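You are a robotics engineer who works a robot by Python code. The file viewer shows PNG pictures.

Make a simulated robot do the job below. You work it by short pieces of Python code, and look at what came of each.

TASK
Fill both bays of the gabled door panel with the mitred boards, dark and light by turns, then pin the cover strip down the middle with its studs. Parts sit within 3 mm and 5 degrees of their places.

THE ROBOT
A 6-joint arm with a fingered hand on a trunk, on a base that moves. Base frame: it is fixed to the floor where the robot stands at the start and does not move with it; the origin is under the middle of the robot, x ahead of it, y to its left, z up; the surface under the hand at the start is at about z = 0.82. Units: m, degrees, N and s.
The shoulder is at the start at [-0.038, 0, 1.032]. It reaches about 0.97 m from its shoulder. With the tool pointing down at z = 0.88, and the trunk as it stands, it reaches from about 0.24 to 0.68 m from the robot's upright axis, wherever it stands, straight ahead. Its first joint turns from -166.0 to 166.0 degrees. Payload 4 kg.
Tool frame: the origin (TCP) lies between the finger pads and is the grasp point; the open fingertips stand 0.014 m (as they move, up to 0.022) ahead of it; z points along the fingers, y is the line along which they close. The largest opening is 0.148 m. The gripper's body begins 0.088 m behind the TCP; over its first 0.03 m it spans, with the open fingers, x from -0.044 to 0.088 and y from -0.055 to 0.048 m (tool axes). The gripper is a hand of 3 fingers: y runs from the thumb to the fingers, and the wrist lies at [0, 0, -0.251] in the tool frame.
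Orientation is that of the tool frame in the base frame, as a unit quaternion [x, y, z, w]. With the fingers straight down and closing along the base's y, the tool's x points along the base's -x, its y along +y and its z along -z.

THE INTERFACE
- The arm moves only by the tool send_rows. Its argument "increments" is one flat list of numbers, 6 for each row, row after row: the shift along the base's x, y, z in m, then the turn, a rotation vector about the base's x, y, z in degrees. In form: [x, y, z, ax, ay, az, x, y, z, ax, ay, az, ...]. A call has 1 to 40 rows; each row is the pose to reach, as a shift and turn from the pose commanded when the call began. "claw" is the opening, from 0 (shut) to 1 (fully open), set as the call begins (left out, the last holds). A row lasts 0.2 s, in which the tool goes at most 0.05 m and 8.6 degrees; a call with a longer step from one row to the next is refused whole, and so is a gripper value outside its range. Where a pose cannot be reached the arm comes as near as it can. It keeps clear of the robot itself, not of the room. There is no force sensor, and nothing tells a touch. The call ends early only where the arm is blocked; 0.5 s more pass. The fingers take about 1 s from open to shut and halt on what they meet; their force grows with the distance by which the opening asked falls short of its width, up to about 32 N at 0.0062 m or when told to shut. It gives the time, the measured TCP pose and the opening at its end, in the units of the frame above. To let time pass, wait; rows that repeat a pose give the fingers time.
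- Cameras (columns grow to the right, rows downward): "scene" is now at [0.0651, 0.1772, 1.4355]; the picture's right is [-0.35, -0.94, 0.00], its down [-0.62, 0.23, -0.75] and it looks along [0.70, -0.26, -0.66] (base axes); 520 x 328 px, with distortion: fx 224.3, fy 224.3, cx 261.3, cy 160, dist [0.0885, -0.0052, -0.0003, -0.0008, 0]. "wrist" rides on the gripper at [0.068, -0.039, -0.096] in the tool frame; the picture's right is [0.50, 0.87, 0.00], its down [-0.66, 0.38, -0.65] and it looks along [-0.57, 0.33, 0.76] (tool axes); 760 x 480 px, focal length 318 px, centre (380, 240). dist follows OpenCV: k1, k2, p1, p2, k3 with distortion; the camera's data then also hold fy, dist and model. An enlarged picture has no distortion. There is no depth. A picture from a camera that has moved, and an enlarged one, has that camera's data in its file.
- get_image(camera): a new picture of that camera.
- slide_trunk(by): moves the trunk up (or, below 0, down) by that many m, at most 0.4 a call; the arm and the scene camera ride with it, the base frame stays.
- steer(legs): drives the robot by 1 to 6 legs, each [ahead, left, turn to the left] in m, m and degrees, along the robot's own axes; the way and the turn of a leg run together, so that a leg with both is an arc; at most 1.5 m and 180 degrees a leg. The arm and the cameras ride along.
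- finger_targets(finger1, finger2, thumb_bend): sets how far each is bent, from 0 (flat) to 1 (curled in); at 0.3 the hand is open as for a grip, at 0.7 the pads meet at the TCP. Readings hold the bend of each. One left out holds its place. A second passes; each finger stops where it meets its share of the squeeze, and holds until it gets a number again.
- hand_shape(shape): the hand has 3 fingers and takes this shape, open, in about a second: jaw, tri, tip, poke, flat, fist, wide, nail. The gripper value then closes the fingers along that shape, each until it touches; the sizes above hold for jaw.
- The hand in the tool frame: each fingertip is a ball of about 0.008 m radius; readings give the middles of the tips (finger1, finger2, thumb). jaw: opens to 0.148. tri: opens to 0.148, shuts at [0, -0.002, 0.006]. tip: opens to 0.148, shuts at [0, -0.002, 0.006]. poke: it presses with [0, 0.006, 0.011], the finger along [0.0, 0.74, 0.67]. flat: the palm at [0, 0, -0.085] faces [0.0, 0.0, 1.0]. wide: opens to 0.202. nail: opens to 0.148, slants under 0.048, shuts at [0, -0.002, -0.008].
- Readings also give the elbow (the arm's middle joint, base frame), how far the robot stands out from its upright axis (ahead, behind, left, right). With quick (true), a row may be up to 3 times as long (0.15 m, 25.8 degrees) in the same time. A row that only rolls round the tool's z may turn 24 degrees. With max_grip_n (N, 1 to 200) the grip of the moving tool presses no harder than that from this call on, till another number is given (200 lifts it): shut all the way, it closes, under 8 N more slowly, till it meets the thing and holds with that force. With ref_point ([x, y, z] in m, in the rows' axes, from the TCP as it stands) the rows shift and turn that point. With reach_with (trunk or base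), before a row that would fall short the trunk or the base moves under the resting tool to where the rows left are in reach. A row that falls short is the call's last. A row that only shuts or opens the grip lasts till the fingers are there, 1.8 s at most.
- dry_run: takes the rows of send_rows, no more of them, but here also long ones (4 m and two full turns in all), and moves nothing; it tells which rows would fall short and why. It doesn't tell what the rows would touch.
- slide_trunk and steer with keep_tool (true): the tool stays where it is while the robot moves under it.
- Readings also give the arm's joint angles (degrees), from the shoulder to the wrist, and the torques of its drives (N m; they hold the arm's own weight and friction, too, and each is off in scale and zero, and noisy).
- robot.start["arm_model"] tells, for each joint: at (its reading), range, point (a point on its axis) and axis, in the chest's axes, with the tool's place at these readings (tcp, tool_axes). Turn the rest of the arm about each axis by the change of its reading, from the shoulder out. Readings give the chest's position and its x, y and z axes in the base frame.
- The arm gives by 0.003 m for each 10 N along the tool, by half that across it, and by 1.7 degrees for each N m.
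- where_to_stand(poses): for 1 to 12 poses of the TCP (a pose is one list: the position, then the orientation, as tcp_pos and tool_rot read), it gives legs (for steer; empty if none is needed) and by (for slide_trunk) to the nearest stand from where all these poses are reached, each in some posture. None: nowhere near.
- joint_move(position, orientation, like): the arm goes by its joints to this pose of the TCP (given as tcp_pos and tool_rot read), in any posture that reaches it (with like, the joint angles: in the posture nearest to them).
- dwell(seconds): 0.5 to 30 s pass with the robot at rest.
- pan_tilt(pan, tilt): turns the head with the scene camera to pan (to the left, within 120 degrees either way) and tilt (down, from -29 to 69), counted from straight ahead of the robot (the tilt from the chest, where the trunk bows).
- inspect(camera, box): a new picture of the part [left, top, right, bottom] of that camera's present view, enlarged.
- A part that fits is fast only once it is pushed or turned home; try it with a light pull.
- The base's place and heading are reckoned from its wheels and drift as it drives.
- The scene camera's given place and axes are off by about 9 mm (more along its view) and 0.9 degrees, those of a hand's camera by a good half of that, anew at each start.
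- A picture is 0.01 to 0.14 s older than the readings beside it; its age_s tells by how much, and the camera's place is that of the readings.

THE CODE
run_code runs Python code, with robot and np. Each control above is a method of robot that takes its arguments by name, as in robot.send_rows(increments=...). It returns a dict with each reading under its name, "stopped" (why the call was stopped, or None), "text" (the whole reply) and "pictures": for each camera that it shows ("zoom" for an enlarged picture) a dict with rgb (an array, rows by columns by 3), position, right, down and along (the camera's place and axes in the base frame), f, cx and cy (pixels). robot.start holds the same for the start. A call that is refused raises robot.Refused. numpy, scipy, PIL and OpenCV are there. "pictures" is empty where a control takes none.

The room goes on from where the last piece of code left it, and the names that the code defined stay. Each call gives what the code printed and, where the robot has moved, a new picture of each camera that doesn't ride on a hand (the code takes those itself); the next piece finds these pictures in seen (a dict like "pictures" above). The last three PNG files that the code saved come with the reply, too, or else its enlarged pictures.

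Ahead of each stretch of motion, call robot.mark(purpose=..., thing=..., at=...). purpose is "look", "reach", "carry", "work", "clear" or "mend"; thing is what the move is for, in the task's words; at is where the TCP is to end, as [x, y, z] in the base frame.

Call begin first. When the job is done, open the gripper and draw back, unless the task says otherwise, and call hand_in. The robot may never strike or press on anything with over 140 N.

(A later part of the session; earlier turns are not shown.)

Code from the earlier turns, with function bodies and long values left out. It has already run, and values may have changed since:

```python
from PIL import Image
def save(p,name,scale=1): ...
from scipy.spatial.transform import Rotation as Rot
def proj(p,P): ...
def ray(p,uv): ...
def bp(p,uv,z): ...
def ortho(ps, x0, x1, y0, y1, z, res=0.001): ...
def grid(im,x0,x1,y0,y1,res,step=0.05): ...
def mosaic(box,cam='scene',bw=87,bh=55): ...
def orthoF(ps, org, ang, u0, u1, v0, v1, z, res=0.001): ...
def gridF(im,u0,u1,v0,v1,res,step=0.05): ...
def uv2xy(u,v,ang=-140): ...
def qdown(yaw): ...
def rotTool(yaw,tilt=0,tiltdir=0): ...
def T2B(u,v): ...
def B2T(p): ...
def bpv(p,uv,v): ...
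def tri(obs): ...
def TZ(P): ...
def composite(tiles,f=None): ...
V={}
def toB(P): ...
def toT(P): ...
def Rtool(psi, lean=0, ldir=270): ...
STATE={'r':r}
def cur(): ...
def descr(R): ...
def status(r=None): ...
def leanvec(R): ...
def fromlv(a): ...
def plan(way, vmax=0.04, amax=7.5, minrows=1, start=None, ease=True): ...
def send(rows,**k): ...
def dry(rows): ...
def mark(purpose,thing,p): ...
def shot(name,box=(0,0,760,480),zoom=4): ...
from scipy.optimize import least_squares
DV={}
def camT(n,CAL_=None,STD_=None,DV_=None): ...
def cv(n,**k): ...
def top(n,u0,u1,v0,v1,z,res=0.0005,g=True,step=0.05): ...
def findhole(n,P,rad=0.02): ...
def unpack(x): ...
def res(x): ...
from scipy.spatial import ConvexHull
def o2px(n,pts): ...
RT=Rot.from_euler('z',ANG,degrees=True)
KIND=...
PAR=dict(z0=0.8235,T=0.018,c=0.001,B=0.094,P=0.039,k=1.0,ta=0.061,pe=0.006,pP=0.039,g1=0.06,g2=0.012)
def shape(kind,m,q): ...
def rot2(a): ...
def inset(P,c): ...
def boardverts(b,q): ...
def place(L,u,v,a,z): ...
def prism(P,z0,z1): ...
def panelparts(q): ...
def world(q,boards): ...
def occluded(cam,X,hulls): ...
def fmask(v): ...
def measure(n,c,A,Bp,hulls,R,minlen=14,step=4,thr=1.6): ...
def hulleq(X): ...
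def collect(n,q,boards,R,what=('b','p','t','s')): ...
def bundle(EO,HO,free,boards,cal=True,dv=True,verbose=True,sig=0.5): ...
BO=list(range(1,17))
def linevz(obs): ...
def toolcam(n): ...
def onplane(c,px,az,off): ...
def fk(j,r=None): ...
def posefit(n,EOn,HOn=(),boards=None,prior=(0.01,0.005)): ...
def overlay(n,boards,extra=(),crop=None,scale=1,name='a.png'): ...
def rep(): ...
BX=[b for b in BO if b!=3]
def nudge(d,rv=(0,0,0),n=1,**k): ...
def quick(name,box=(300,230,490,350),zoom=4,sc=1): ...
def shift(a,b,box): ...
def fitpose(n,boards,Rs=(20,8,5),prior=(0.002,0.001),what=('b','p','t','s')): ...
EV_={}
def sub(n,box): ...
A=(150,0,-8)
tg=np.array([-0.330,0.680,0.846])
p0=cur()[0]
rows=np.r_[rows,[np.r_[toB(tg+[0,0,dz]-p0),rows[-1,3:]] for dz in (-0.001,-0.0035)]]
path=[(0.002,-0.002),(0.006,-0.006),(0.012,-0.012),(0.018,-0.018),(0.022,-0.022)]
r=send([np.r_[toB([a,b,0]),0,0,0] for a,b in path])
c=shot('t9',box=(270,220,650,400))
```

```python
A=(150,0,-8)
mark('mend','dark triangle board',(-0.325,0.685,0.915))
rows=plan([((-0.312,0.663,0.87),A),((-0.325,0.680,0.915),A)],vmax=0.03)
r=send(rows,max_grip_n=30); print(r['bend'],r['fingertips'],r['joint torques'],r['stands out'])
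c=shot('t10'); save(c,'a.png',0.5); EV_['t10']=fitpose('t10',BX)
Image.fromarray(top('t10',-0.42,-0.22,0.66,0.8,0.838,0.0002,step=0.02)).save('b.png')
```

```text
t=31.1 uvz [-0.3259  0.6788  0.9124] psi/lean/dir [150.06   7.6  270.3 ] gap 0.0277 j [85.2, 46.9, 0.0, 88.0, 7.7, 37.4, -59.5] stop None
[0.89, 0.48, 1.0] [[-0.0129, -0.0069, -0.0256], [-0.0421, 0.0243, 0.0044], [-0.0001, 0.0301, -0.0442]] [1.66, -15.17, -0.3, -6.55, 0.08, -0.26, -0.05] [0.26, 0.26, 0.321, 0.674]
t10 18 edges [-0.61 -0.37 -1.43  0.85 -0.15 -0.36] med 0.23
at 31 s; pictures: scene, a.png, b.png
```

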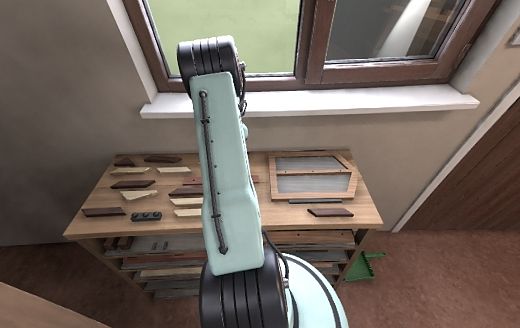

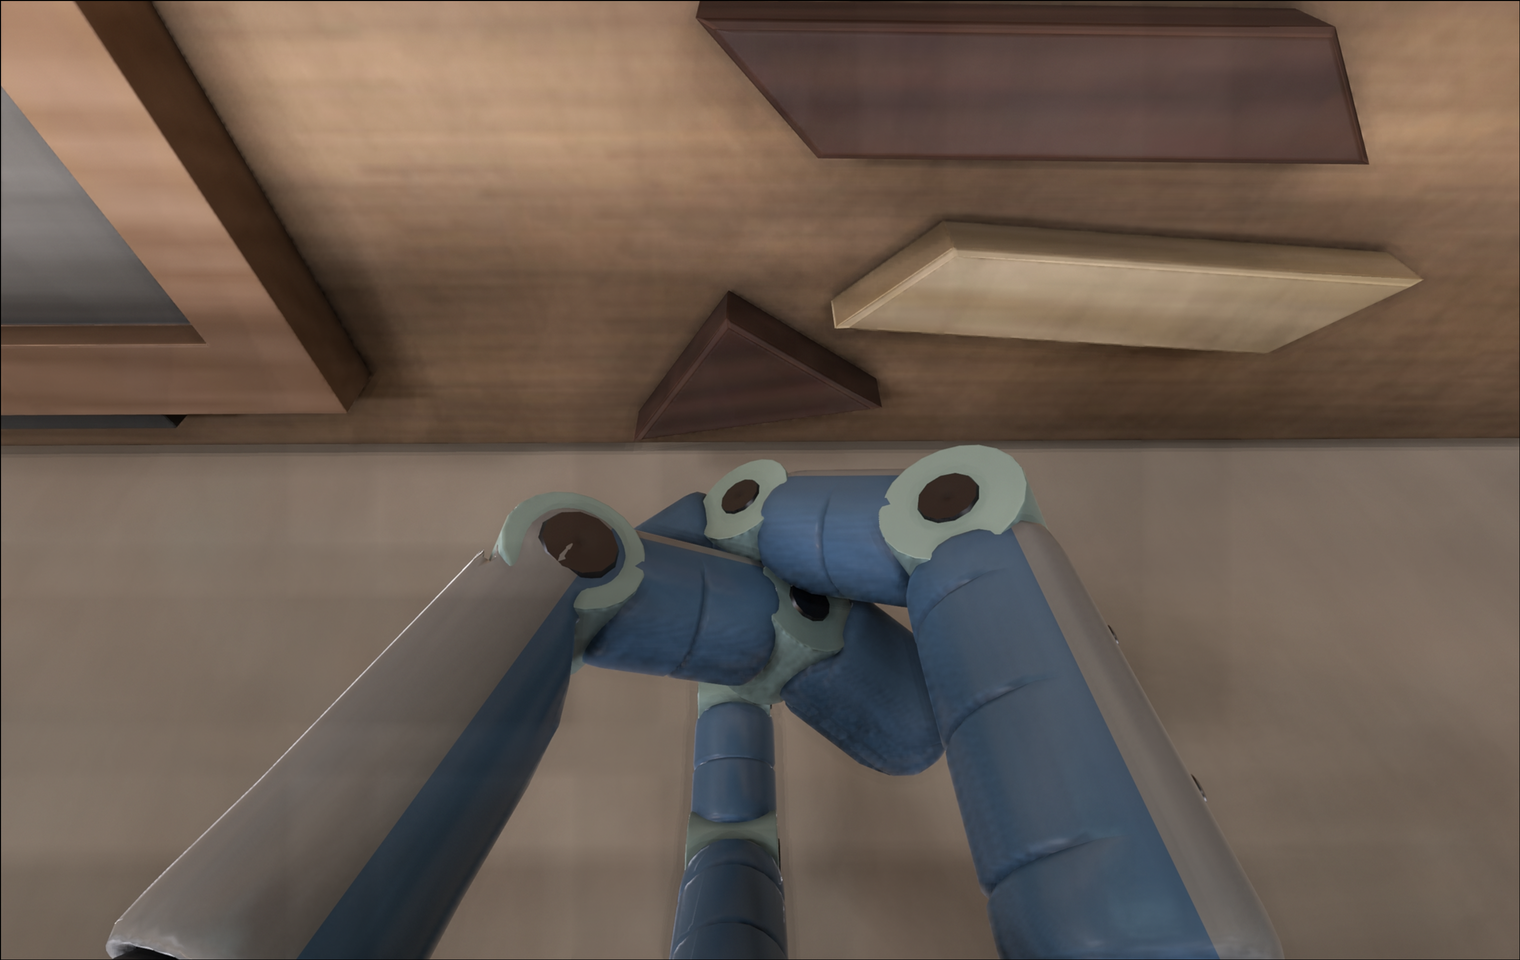

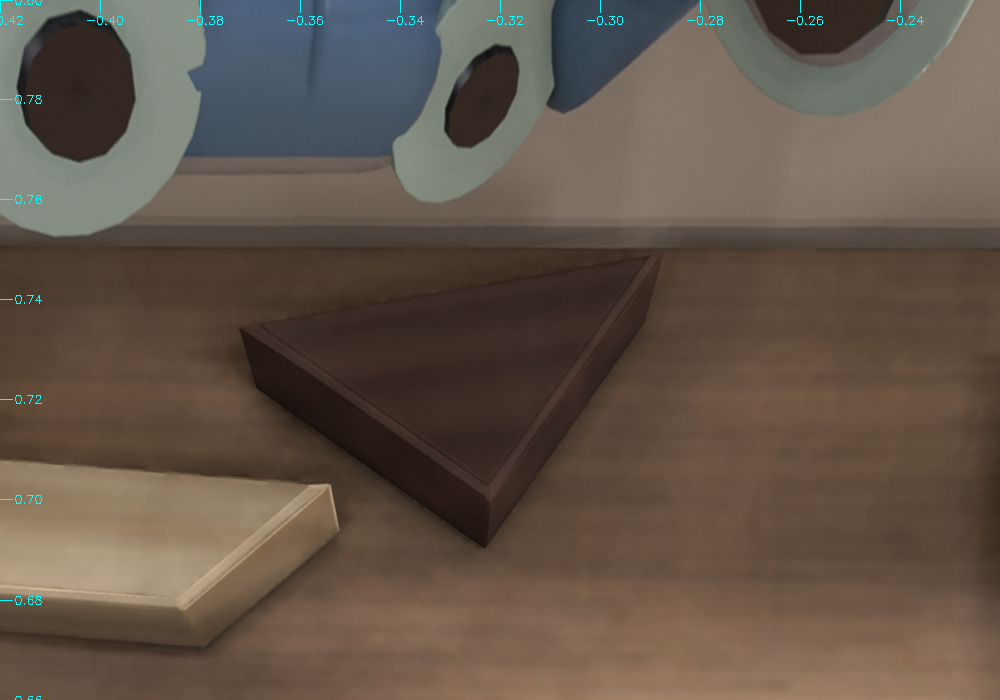

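```python
c=toolcam('t10')
print('f1 distal',onplane(c,(1480,994),30,0.009),'mid',onplane(c,(1894,994),30,0.010),'thumb distal',onplane(c,(1620,1206),270,0.009),'mid',onplane(c,(1156,1088),270,0.010))
r=robot.finger_targets(finger2=0.36); STATE['r']=r; status(); print(r['bend'],r['fingertips'],r['stands out'])
```

```text
f1 distal [ 0.0074 -0.0254] mid [ 0.0356 -0.042 ] thumb distal [-0.0083 -0.0388] mid [ 0.0245 -0.0435]
t=32.2 uvz [-0.3258  0.6787  0.9122] psi/lean/dir [150.06   7.6  270.3 ] gap 0.0275 j [85.2, 46.9, 0.0, 88.0, 7.7, 37.4, -59.5] stop None
[0.9, 0.36, 1.0] [[-0.0129, -0.007, -0.0263], [-0.0607, 0.0353, 0.0064], [-0.0001, 0.0301, -0.0442]] [0.26, 0.26, 0.321, 0.685]
at 32 s; pictures: scene
```

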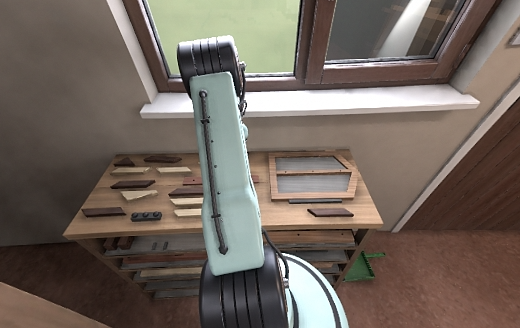

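```python
A=(150,0,-7.5); tg=np.array([-0.3403,0.6801,0.8325])
mark('reach','dark triangle board',tg)
rows=plan([(tg+[0,0,0.025],A),(tg,A)],vmax=0.02)
r=send(rows); print(r['fingertips'],r['joint torques'],r['stands out'])
c=shot('t11',box=(190,120,570,400)); save(c,'a.png',0.7)
```

```text
t=34.1 uvz [-0.3389  0.6791  0.8319] psi/lean/dir [150.06   7.6  270.3 ] gap 0.0271 j [83.1, 55.7, 0.0, 86.0, 8.7, 30.5, -58.9] stop None
[[-0.0143, -0.0071, -0.0305], [-0.0607, 0.0353, 0.0064], [0.0, 0.0316, -0.0439]] [1.82, -16.83, -0.15, -5.88, 0.04, -0.3, -0.05] [0.26, 0.26, 0.321, 0.687]
at 34 s; pictures: scene, a.png
```

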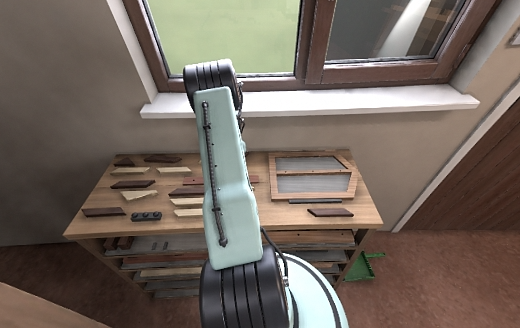

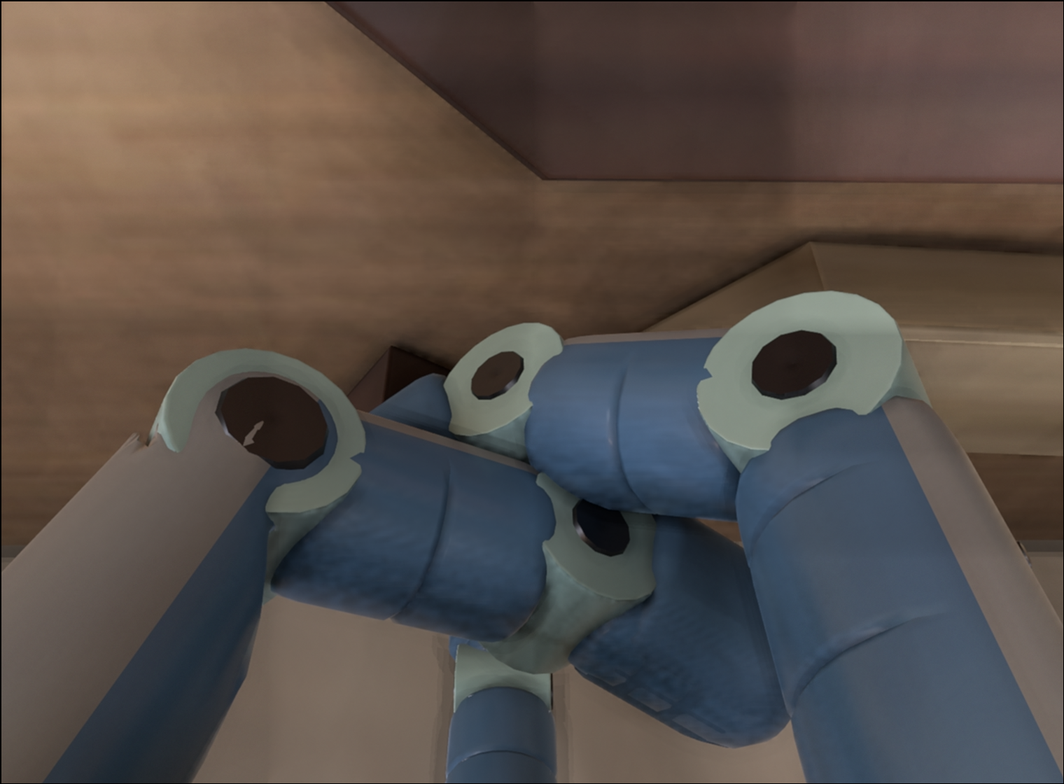

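```python
print('apex',bp(cv('t11'),np.array([392/0.7,346/0.7]),0.8225))
p0=cur()[0]; mark('work','dark triangle board',p0+[0.05,-0.06,0])
d=np.array([0.62,-0.785,0])
r=send([np.r_[toB(d*s),0,0,0] for s in (0.003,0.009,0.017,0.026,0.035,0.041)]); print(r['fingertips'],r['joint torques'])
c=shot('t12',box=(190,120,570,400)); save(c,'a.png',0.7)
```

```text
apex [-0.32112614  0.70078766  0.8225    ]
t=35.6 uvz [-0.3145  0.648   0.8326] psi/lean/dir [150.06   7.6  270.3 ] gap 0.0274 j [85.3, 52.2, 0.0, 94.7, 11.0, 25.5, -63.5] stop None
[[-0.0142, -0.0055, -0.03], [-0.0622, 0.0349, 0.0067], [0.0, 0.0305, -0.0446]] [1.61, -15.43, -0.3, -5.7, -0.02, -0.08, 0.05]
at 36 s; pictures: scene, a.png
```

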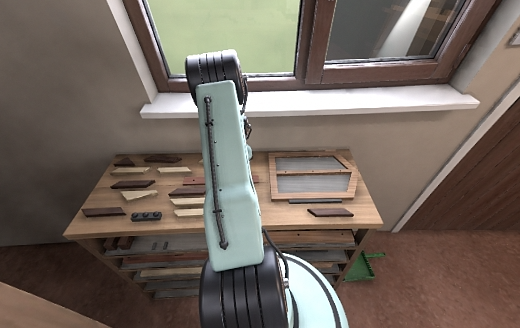

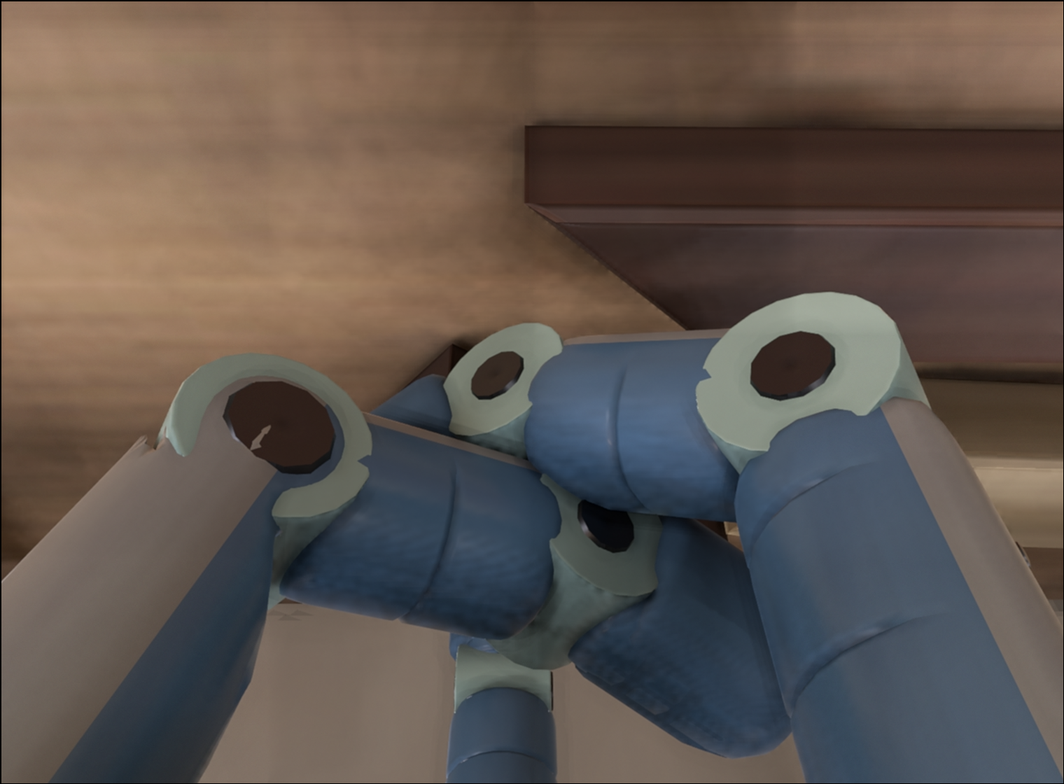

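```python
print('apex',bp(cv('t12'),np.array([454/0.7,343/0.7]),0.8225))
p0=cur()[0]
d=np.array([0.55,-0.835,0])
rows=[np.r_[toB(d*s),0,0,0] for s in (0.005,0.013,0.022,0.029,0.032)]
rows+=[np.r_[toB(d*0.031+[0,0,0.008]),0,0,0],np.r_[toB(d*0.029+[0,0.002,0.024]),0,0,0]]
r=send(rows)
mark('reach','dark triangle board',(-0.29,0.665,0.845))
rows=plan([((-0.292,0.655,0.895),(150,0,-3))],vmax=0.014)
r=send(rows,claw=0.36); print(r['bend'],r['fingertips'])
c=shot('t13'); save(c,'a.png',0.5)
```

```text
apex [-0.30650238  0.66890616  0.8225    ]
t=37.5 uvz [-0.2968  0.6272  0.8575] psi/lean/dir [150.06   7.6  270.3 ] gap 0.0274 j [87.1, 47.3, 0.0, 100.6, 11.9, 24.7, -66.2] stop None
t=39.0 uvz [-0.2917  0.6539  0.8944] psi/lean/dir [150.05   3.13 273.18] gap 0.0533 j [88.4, 48.0, 0.0, 90.0, 8.6, 39.2, -63.7] stop None
[0.56, 0.55, 0.56] [[0.03, 0.0171, 0.0057], [-0.0304, 0.0174, 0.0059], [0.0004, -0.0348, 0.0069]]
at 39 s; pictures: scene, a.png
```

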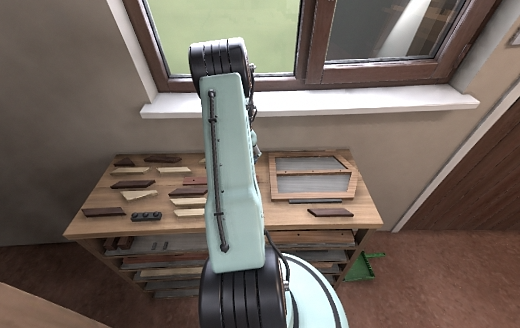

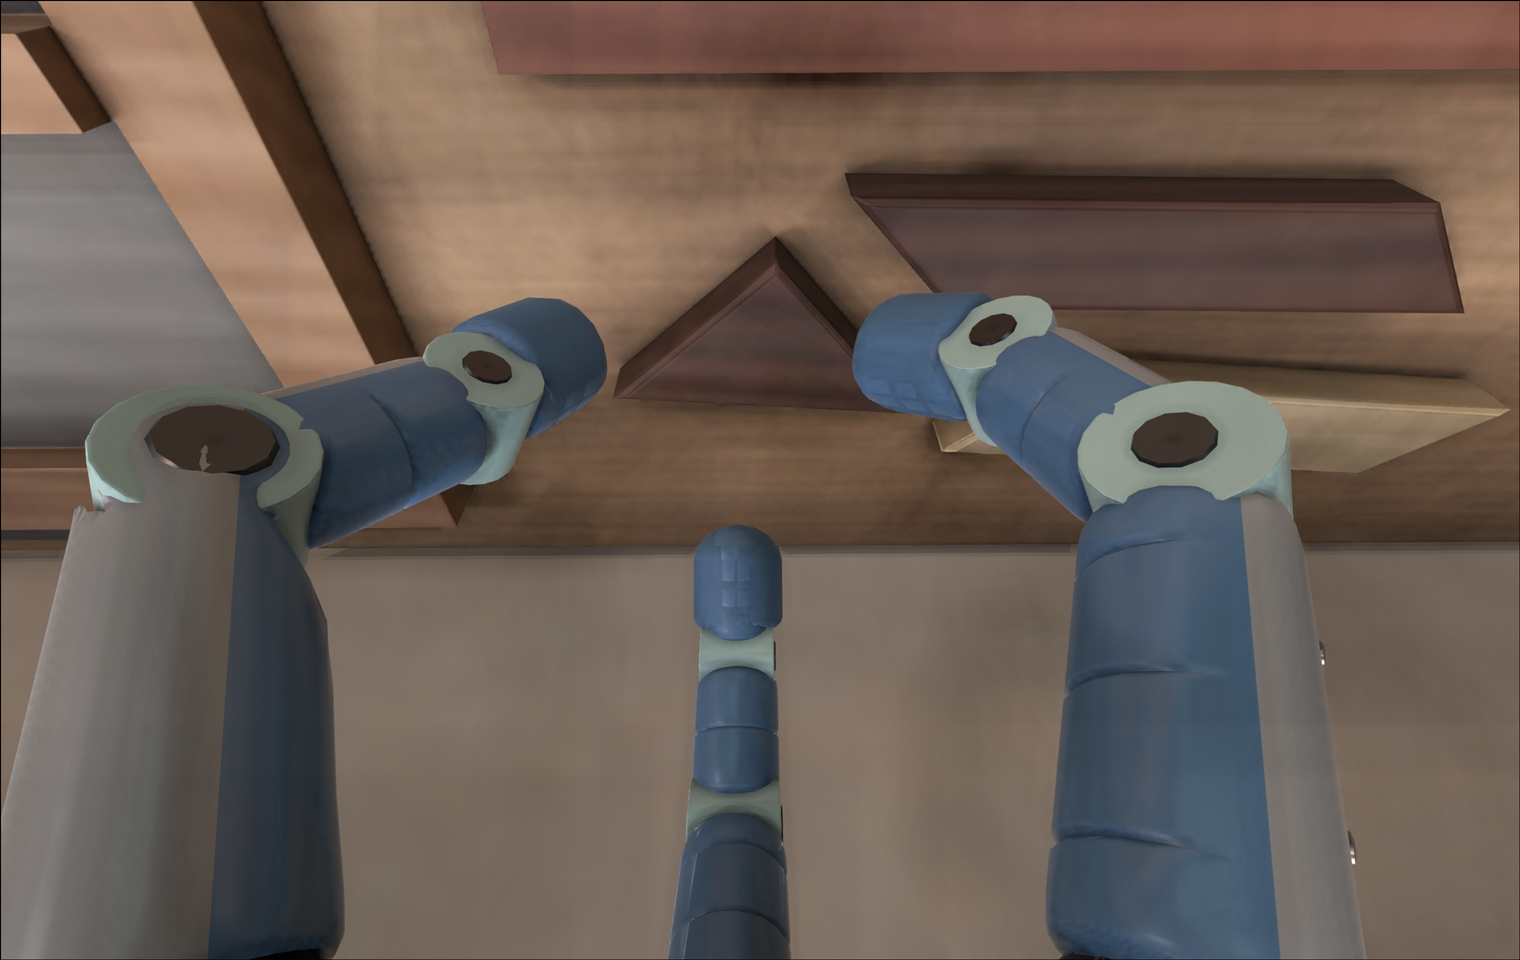

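```python
ZT=0.8225   # bench top in the arm's frame (from the touch)
def fitobj(n,L,pose,others=(),Rs=(25,12,6,4),dof=(0,1,5),prior=None,verbose=True,thr=1.6,skip=None):
    # pose = [u,v,z,rx,ry,yaw]; silhouette fit of local vertices L in view n
    c=cv(n); v=V[n]; pose=np.array(pose,float); p00=pose.copy(); H=[hulleq(x) for x in others]; dof=list(dof)
    tf=lambda p:(Rot.from_rotvec([p[3],p[4],0])*Rot.from_rotvec([0,0,p[5]])).apply(L)+p[:3]
    Rm=np.stack([c['right'],c['down'],c['along']],1)
    for R in Rs:
        X=tf(pose); uv,zc=proj(c,X); hv=ConvexHull(uv).vertices; E=[]
        for i,j in zip(hv,np.roll(hv,-1)):
            if skip and skip(i,j): continue
            m=measure(n,c,X[i],X[j],H,R,thr=thr,minlen=20)
            if m: E.append((i,j)+m)
        if len(E)<2: print('too few edges'); return None
        ia=[e[0] for e in E]; ib=[e[1] for e in E]; pts=np.array([e[2] for e in E]); w=np.array([min(1,np.sqrt(e[3]/40)) for e in E])
        def f(x):
            p=pose.copy(); p[dof]=x; Y=(tf(p)-c['position'])@Rm; l=np.cross(Y[ia],Y[ib]); l/=np.linalg.norm(l[:,:2],axis=1)[:,None]
            e=((l[:,None,0]*(pts[...,0]-v['cx'])+l[:,None,1]*(pts[...,1]-v['cy'])+l[:,None,2]*v['f'])*w[:,None]).ravel()
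            sc=max(1.0,R/5); e=np.sign(e)*sc*np.sqrt(np.log1p((e/sc)**2/2)*2)
            pr=(x-p00[dof])/(np.array(prior)[dof] if prior is not None else np.array([0.01,0.01,0.01,0.1,0.1,0.2])[dof])
            return np.r_[e,pr]
        s=least_squares(f,pose[dof],x_scale=0.001); pose[dof]=s.x
    sdv=np.sqrt(np.diag(np.linalg.inv(s.jac.T@s.jac)))
    if verbose: print(' fit',n,len(E),'edges pos',pose[:3].round(5),'ang',np.degrees(pose[3:]).round(2),'res',np.abs(s.fun[:-len(dof)]).mean().round(2),np.abs(s.fun[:-len(dof)]).max().round(1),'sd',(sdv*1000).round(2))
    return pose
def tfp(L,p): return (Rot.from_rotvec([p[3],p[4],0])*Rot.from_rotvec([0,0,p[5]])).apply(L)+p[:3]
EV_['t13']=fitpose('t13',BX)
c=cv('t13'); ap=bp(c,np.array([1552.,474]),PAR['z0']); rc=bp(c,np.array([1228.,794]),PAR['z0']+0.0151); print(ap,rc)
a0=np.arctan2(*(rc-ap)[1::-1])+np.pi/2
Lt=boardverts(3,PAR); ctr=ap[:2]-rot2(a0)@Lt[2,:2]
p3=fitobj('t13',Lt,[*ctr,PAR['z0'],0,0,a0]); PAR.update(u3=p3[0],v3=p3[1],a3=p3[5])
overlay('t13',BO,crop=(1000,300,2200,1000))
print(DV['t13'], camT('t13')[0]-camT('t13',DV_={})[0])
```

```text
t13 22 edges [-0.5  -1.52 -1.16 -0.38  0.71  0.39] med 0.31
[-0.30262553  0.64243016  0.82296773] [-0.25687506  0.68172145  0.83806773]
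 fit t13 4 edges pos [-0.3005   0.6676   0.82297] ang [  0.     0.   130.86] res 0.16 0.3 sd [0.09 0.08 2.96]
[-0.00049796 -0.00151517 -0.00115849 -0.00037795  0.00070531  0.00039447] [0.00037721 0.00078248 0.00020336]
at 39 s; pictures: a.png
```

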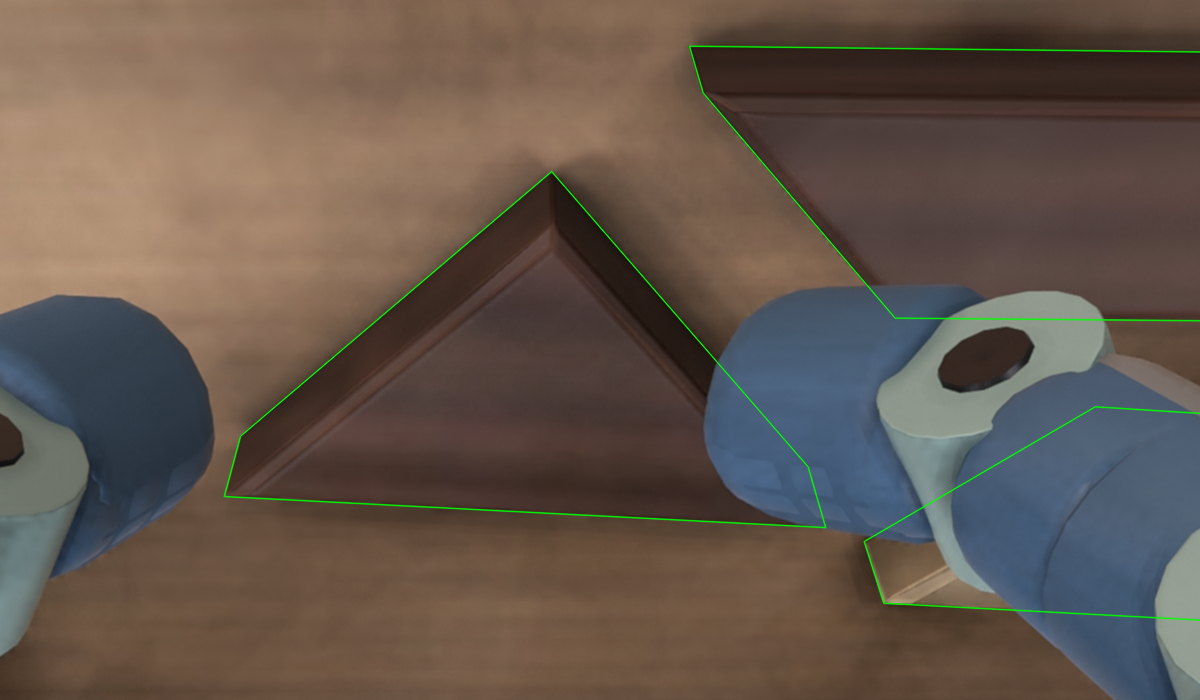

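```python
def lv(psi,lean,d): return (psi,lean*np.cos(np.radians(d)),lean*np.sin(np.radians(d)))
def claw_r(rr): return (rr-0.008)*2/0.148
A=lv(145.9,4,290); Rm=fromlv(A)
tg=np.array([-0.3005,0.6676,ZT+0.015])-Rm.apply([0,0,0.006]); print(tg,tg+Rm.apply([0,0,-0.251]))
mark('reach','dark triangle board',tg)
rows=plan([(tg+[0,0,0.02],A),(tg,A)],vmax=0.016)
r=send(rows,claw=claw_r(0.0315)); print(r['fingertips'],r['joint torques'],r['stands out'])
c=shot('t14',box=(190,100,570,340)); save(c,'a.png',0.7)
```

```text
[-0.30035685  0.6672067   0.84348538] [-0.29436846  0.65075374  1.09387396]
t=40.4 uvz [-0.302   0.6662  0.8435] psi/lean/dir [146.     3.36 287.43] gap 0.0476 j [87.4, 54.7, 0.0, 86.2, 10.8, 35.9, -60.6] stop None
[[0.0266, 0.0158, 0.006], [-0.0268, 0.0167, 0.0061], [0.0006, -0.0309, 0.0068]] [1.9, -16.26, -0.25, -5.69, 0.11, 0.1, -0.04] [0.26, 0.26, 0.321, 0.657]
at 40 s; pictures: scene, a.png
```

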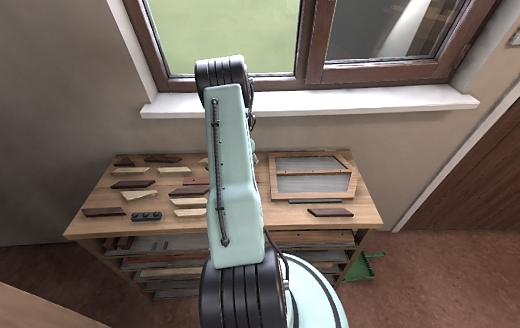

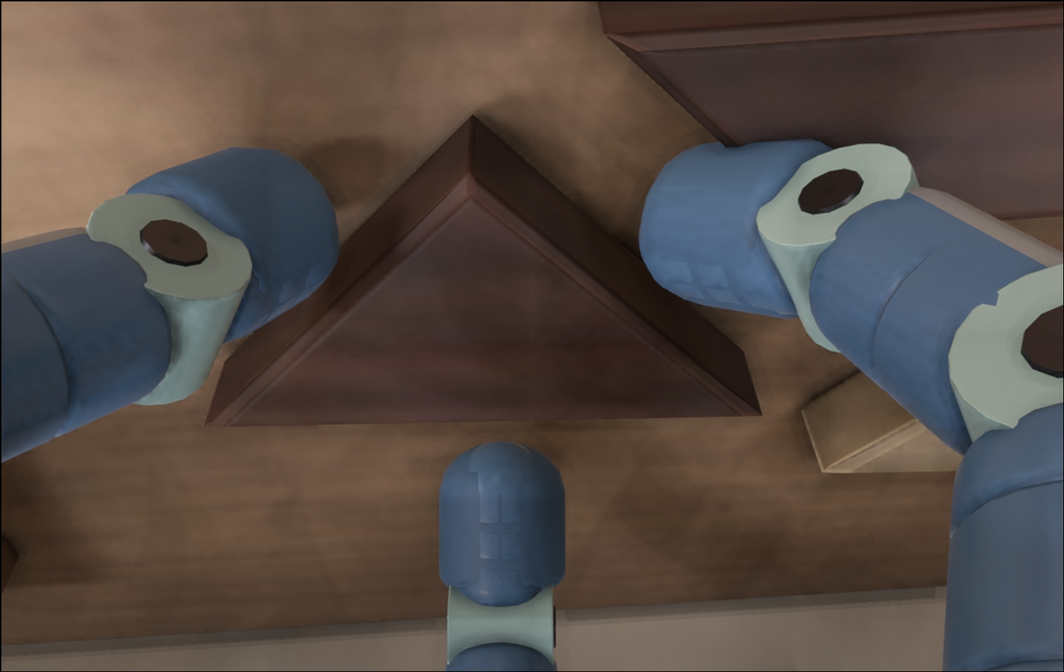

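```python
r=nudge((0.001,0.001,0),claw=0.0,max_grip_n=8); print(r['fingertips'],r['joint torques'])
r=send([[0]*6],claw=0.0); print(r['fingertips'],r['joint torques'])
c=shot('t15',box=(190,100,570,340)); save(c,'a.png',0.7)
```

```text
t=41.1 uvz [-0.3013  0.6678  0.8438] psi/lean/dir [146.     3.36 287.43] gap 0.0346 j [87.5, 54.8, 0.0, 85.9, 10.8, 36.1, -60.7] stop None
[[0.0218, 0.0134, 0.0058], [-0.0218, 0.0122, 0.0064], [0.0003, -0.0247, 0.0056]] [1.73, -16.24, -0.25, -5.96, 0.01, -0.17, 0.02]
t=41.8 uvz [-0.3009  0.6684  0.8447] psi/lean/dir [146.     3.47 287.17] gap 0.0334 j [87.5, 54.7, 0.0, 86.0, 10.7, 36.0, -60.7] stop None
[[0.0199, 0.012, 0.0049], [-0.0211, 0.0118, 0.0053], [0.0009, -0.023, 0.0049]] [1.61, -15.7, -0.26, -4.9, 0.09, 0.05, -0.05]
at 42 s; pictures: scene, a.png
```

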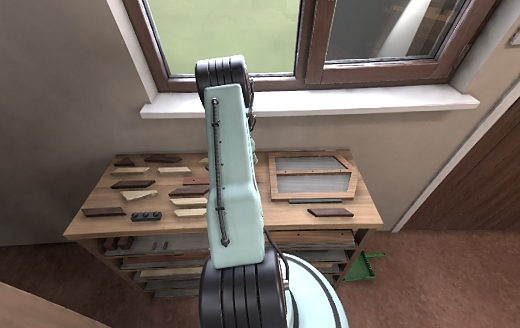

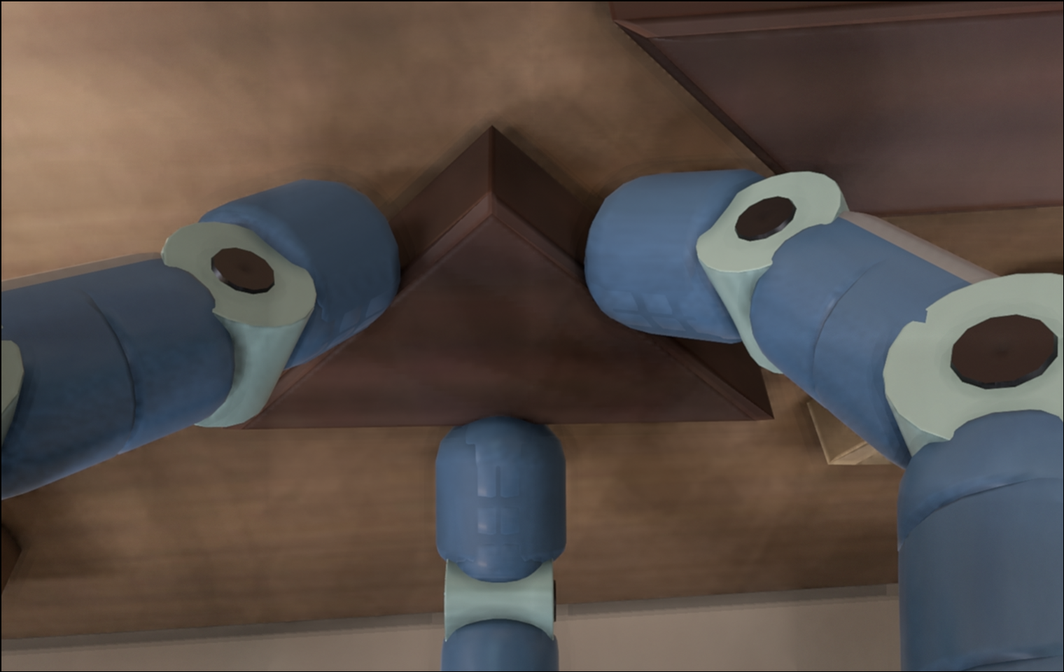

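```python
mark('mend','dark triangle board',cur()[0]+[0,0,-0.004])
r=send([[0]*6],claw=claw_r(0.030))
r=nudge((0,0,-0.0033)); print(r['fingertips'],r['joint torques'])
r=send([[0]*6],claw=0.0); print(r['fingertips'],r['joint torques'])
c=shot('t16',box=(190,100,570,340)); save(c,'a.png',0.7)
```

```text
t=42.8 uvz [-0.3015  0.668   0.8443] psi/lean/dir [146.     3.36 287.43] gap 0.0437 j [87.5, 54.8, 0.0, 85.9, 10.7, 36.1, -60.7] stop None
t=43.3 uvz [-0.3011  0.6668  0.8403] psi/lean/dir [146.     3.36 287.43] gap 0.0448 j [87.5, 55.1, 0.0, 85.8, 10.8, 35.8, -60.7] stop None
[[0.0253, 0.0147, 0.006], [-0.0264, 0.0152, 0.0057], [0.0, -0.0302, 0.0051]] [1.75, -15.91, -0.24, -6.29, 0.11, 0.01, -0.04]
t=44.6 uvz [-0.3012  0.6666  0.8402] psi/lean/dir [146.     3.36 287.43] gap 0.0348 j [87.4, 55.1, 0.0, 85.9, 10.8, 35.8, -60.7] stop None
[[0.0212, 0.0105, 0.0052], [-0.021, 0.0116, 0.0056], [0.0004, -0.0241, 0.0046]] [1.74, -16.21, -0.3, -6.33, 0.06, -0.04, -0.01]
at 45 s; pictures: scene, a.png
```

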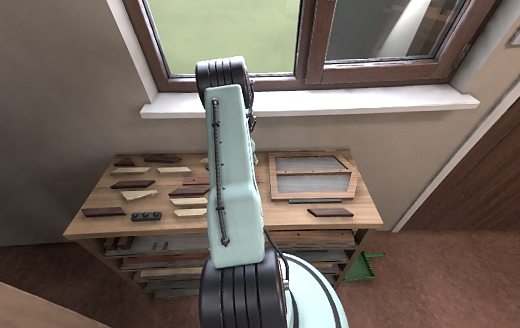

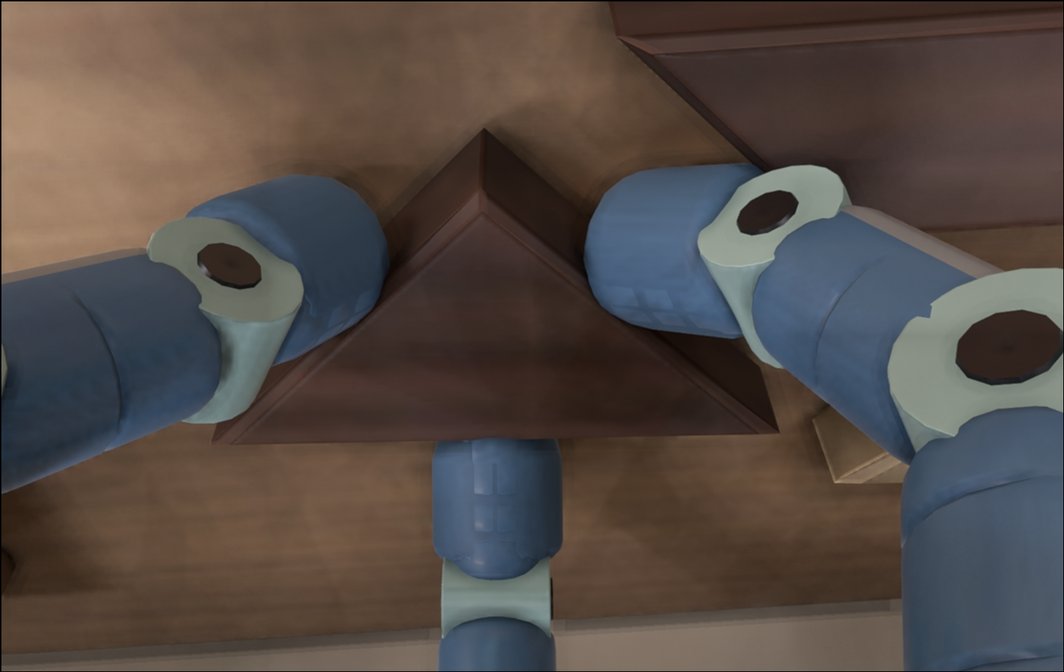

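```python
def pose2T(p):
    T=np.eye(4); T[:3,:3]=(Rot.from_rotvec([p[3],p[4],0])*Rot.from_rotvec([0,0,p[5]])).as_matrix(); T[:3,3]=p[:3]; return T
def T2pose(T):
    z=T[:3,2]; ax=np.cross([0,0,1],z); s=np.linalg.norm(ax); rv=ax/s*np.arctan2(s,z[2]) if s>1e-9 else np.zeros(3)
    M=Rot.from_rotvec(-rv).as_matrix()@T[:3,:3]; return np.r_[T[:3,3],rv[:2],np.arctan2(M[1,0],M[0,0])]
def Tcam(n,nodv=False):
    p,R=camT(n,DV_={}) if nodv else camT(n); T=np.eye(4); T[:3,:3]=R; T[:3,3]=p; return T
def Ttool(r=None):
    r=r or STATE['r']; T=np.eye(4); T[:3,:3]=(RT.inv()*Rot.from_quat(r['tool_rot'])).as_matrix(); T[:3,3]=toT(r['tcp_pos']); return T
inv=np.linalg.inv
TC=np.mean([inv(Ttool(V[n]['r']))@Tcam(n,True) for n in V if 'r' in V[n]],0); U_,_,V_=np.linalg.svd(TC[:3,:3]); TC[:3,:3]=U_@V_; print(TC.round(4))
ORG={'par':(0.0665,0.047),'tri':(0.018,0.076),'pent':(0.042,0.055),'gab':(0.058,0.036)}
def slot(b,idx,ds=None,dt=None,yaw=0.0,h=0.0):
    # idx 0..7 from the flat end; ds: offset along the bay from tight packing; dt: gap to the rail
    kind,m=KIND[b]; q=PAR; W=q['hb']-q['hr']; cl=W-q['B']
    if dt is None: dt=cl/2
    if ds is None: ds=0.0002+0.0006*idx
    s0=0 if idx<2 else q['pe']+(idx-2)*q['P']
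    if idx>=1: s0+=max(0,q['ta']-(q['pe']+q['k']*q['B']-q['pP']))
    s=q['ub']+s0+ds+ORG[kind][0]; t=-(q['hr']+dt+q['B']-ORG[kind][1])*m
    uv=rot2(q['pa'])@[s,t]+[q['pu'],q['pv']]
    return np.array([uv[0],uv[1],q['zf']+h,0,0,q['pa']+np.radians(yaw)*m])
print('tri vs pent',PAR['ta']-(PAR['pe']+PAR['k']*PAR['B']-PAR['pP']))
EV_['t16']=fitpose('t16',BX,Rs=(14,6,4),prior=(0.0015,0.0007))
ph=fitobj('t16',Lt,p3); HELD={'b':3,'T':inv(Tcam('t16'))@pose2T(ph)}
print('in tool',(TC@HELD['T'])[:3,3])
def tool_for(p): return pose2T(p)@inv(TC@HELD['T'])
def wp(T): return (T[:3,3],leanvec(Rot.from_matrix(T[:3,:3])))
hov=slot(3,0,ds=0.003,dt=0.003,h=0.026); Th=tool_for(hov); print(hov,wp(Th))
p0,R0=cur(); a0=leanvec(R0)
mid=wp(tool_for(hov+[-0.045,0.028,0.02,0,0,np.radians(45)]))
rows=plan([(p0+[0,-0.002,0.022],a0),(p0+[0.02,-0.015,0.05],a0+[-14,0,0]),mid,wp(Th)],vmax=0.03,amax=8.0); dry(rows)
mark('carry','dark triangle board',Th[:3,3])
r=send(rows); print(r['fingertips'],r['joint torques'])
c=shot('t17'); save(c,'a.png',0.5)
```

```text
[[ 0.4946 -0.6578 -0.568   0.0677]
 [ 0.8691  0.3708  0.3274 -0.0329]
 [-0.0048 -0.6556  0.7551 -0.094 ]
 [ 0.      0.      0.      1.    ]]
tri vs pent -0.0005261091480014343
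t16 7 edges [ 0.41  0.92 -0.71  0.71  0.21  0.56] med 0.27
 fit t16 7 edges pos [-0.30116  0.66929  0.82297] ang [  0.    0.  131.2] res 0.49 1.6 sd [0.06 0.06 2.14]
in tool [-0.00078879 -0.00045616  0.0177288 ]
[-0.14758195  0.57281395  0.85785406  0.          0.         -0.00170235] (array([-0.14833751,  0.57413272,  0.87554108]), array([14.81721882, -3.21785114,  1.42179475]))
20 rows: every row is in reach
t=49.1 uvz [-0.1471  0.5752  0.8757] psi/lean/dir [ 14.84   3.69 160.16] gap 0.035 j [102.4, 46.0, 0.0, 101.8, 3.2, 34.0, 61.1] stop None
[[0.0207, 0.0116, 0.0046], [-0.021, 0.0116, 0.0056], [0.0004, -0.0241, 0.0046]] [1.44, -14.4, -0.47, -5.26, -0.02, -0.11, -0.04]
at 49 s; pictures: scene, a.png
```

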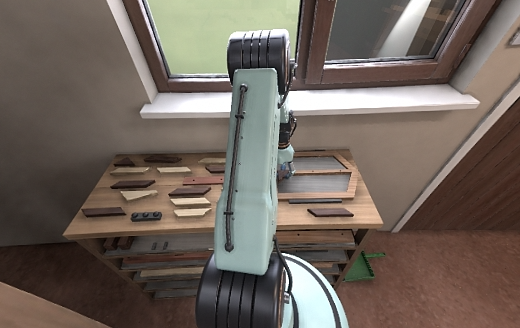

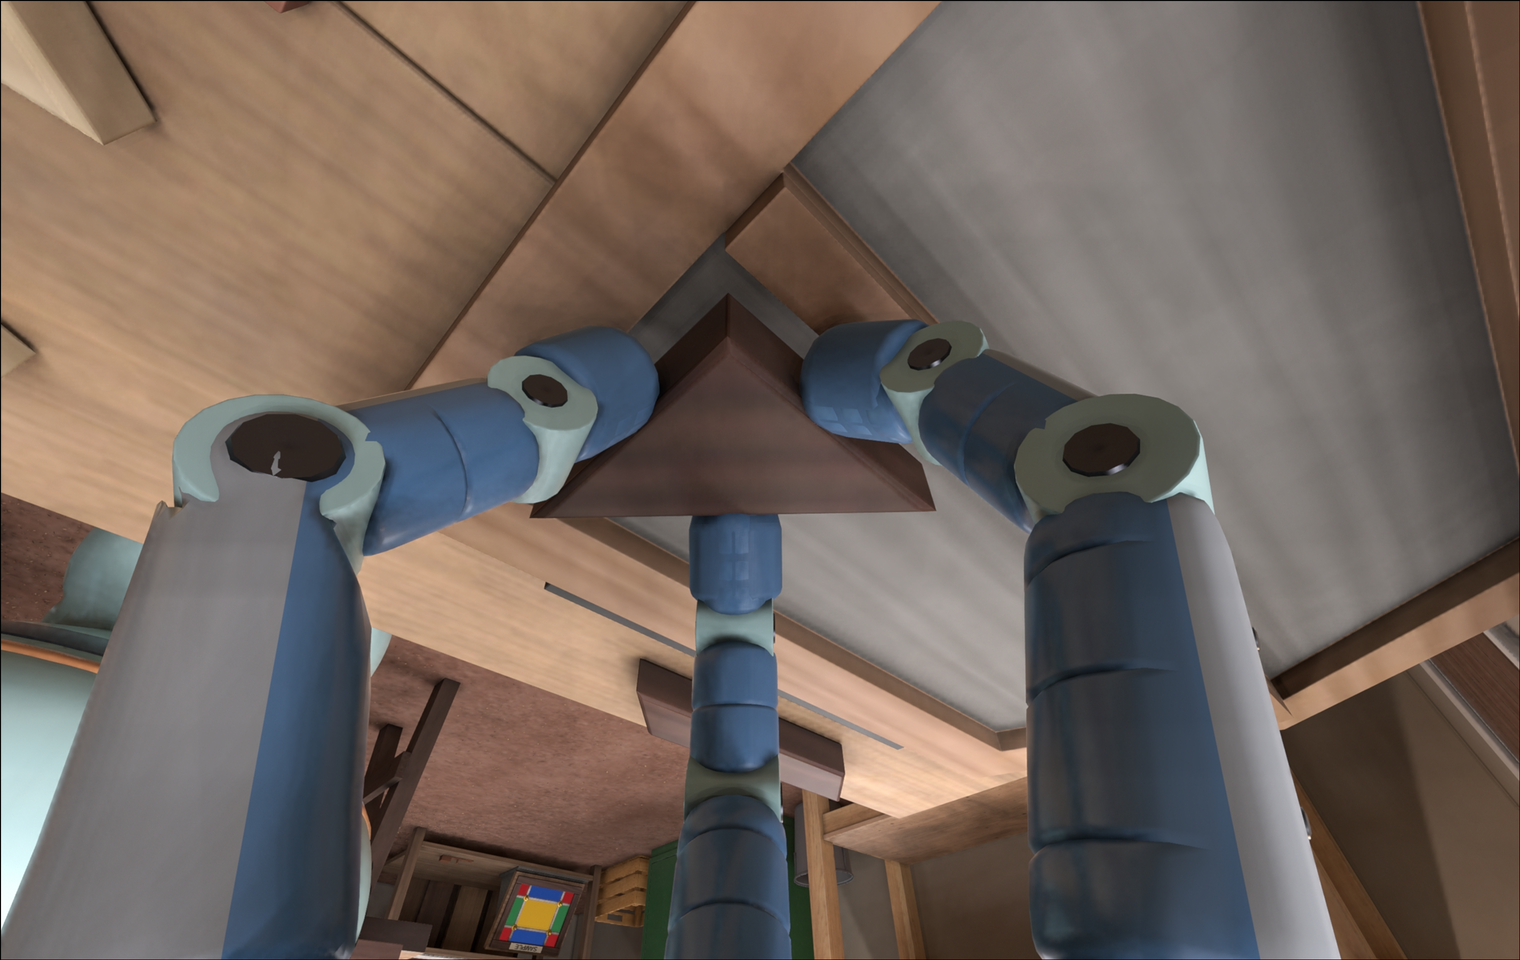

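```python
def collect(n,q,boards,R,what=('b','p','t','s'),extra=()):
    O,parts=world(q,boards); c=cv(n); H={k:hulleq(O[k]) for k in list(boards)+['strip']}; H.update({k:hulleq(x) for k,x in parts.items()}); out=[]
    H.update({'x%d'%i:hulleq(x) for i,x in enumerate(extra)})
    for k in (list(boards) if 'b' in what else [])+(['strip'] if 's' in what else []):
        uv,zc=proj(c,O[k])
        if zc.min()<0.02: continue
        hv=ConvexHull(uv).vertices; hl=[h for kk,h in H.items() if kk!=k]
        for i,j in zip(hv,np.roll(hv,-1)):
            m=measure(n,c,O[k][i],O[k][j],hl,R)
            if m: out.append((n,k,i,j)+m)
    for k,w in (('pedges','p'),('tedges','t')):
        if w not in what: continue
        for i in range(0,len(O[k]),2):
            m=measure(n,c,O[k][i],O[k][i+1],list(H.values()),R)
            if m: out.append((n,k,i,i+1)+m)
    return out
PLACED={}
ONT=list(BX)   # boards still on the bench
def grow(X,e=0.002):
    c=X.mean(0); d=X-c; return X+e*d/np.linalg.norm(d,axis=1)[:,None]
def extras(n,held=True):
    ex=[tfp(boardverts(b,PAR),p) for b,p in PLACED.items()]
    if held and HELD: L=HELD.get('L',None); L=boardverts(HELD['b'],PAR) if L is None else L; ex.append(grow(tfp(L,T2pose(Tcam(n)@HELD['T']))))
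    return ex
def fitpose(n,boards=None,Rs=(20,8,4),prior=(0.003,0.0015),what=('b','p','t','s'),held=True,verbose=True):
    boards=ONT if boards is None else boards
    for R in Rs:
        e=collect(n,PAR,boards,R,what,extras(n,held)); s=posefit(n,e,boards=boards,prior=prior)
    sdv=np.sqrt(np.diag(np.linalg.inv(s.jac.T@s.jac)))
    if verbose: print(n,len(e),'edges',(s.x*1000).round(2),'med',np.median(np.abs(s.fun)).round(2),'max',np.abs(s.fun).max().round(1),'sd',(sdv*1000).round(2))
    EV_[n]=e; return e
e=fitpose('t17'); print([(x[1],x[2],x[5]) for x in e])
pp=T2pose(Tcam('t17')@HELD['T']); print(pp[:3],np.degrees(pp[3:]))
p6=fitobj('t17',Lt,pp,Rs=(12,6,4),dof=range(6),prior=[0.001,0.001,0.001,0.02,0.02,0.02])
overlay('t17',ONT,extra=[tfp(Lt,p6)],crop=(800,200,2300,1200))
overlay('t17',ONT,extra=[tfp(Lt,p6)],crop=(1500,700,3040,1700),name='b.png')
```

```text
t17 29 edges [-1.78 -1.3  -0.48  1.17  0.12 -0.27] med 0.45 max 2.4 sd [0.43 0.31 0.3  0.08 0.09 0.04]
[(8, np.int32(4), 16), (8, np.int32(0), 59), (8, np.int32(3), 14), (8, np.int32(7), 13), (8, np.int32(10), 46), (8, np.int32(5), 21), (13, np.int32(2), 19), (13, np.int32(7), 37), (13, np.int32(3), 71), (16, np.int32(1), 12), (16, np.int32(2), 26), ('pedges', 0, 219), ('pedges', 2, 105), ('pedges', 4, 56), ('pedges', 6, 144), ('pedges', 8, 13), ('pedges', 10, 137), ('pedges', 12, 199), ('pedges', 14, 183), ('pedges', 20, 16), ('pedges', 22, 143), ('pedges', 26, 85), ('pedges', 28, 41), ('pedges', 30, 93), ('pedges', 32, 228), ('pedges', 36, 157), ('pedges', 38, 27), ('pedges', 40, 146), ('tedges', 4, 63)]
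[-0.14756061  0.57335644  0.85822043] [ 0.02852465 -0.12885951 -0.06928618]
 fit t17 7 edges pos [-0.14729  0.57331  0.85848] ang [-0.09 -0.28 -0.61] res 0.12 0.2 sd [0.17 0.16 0.25 7.19 8.61 3.13]
at 49 s; pictures: a.png, b.png
```

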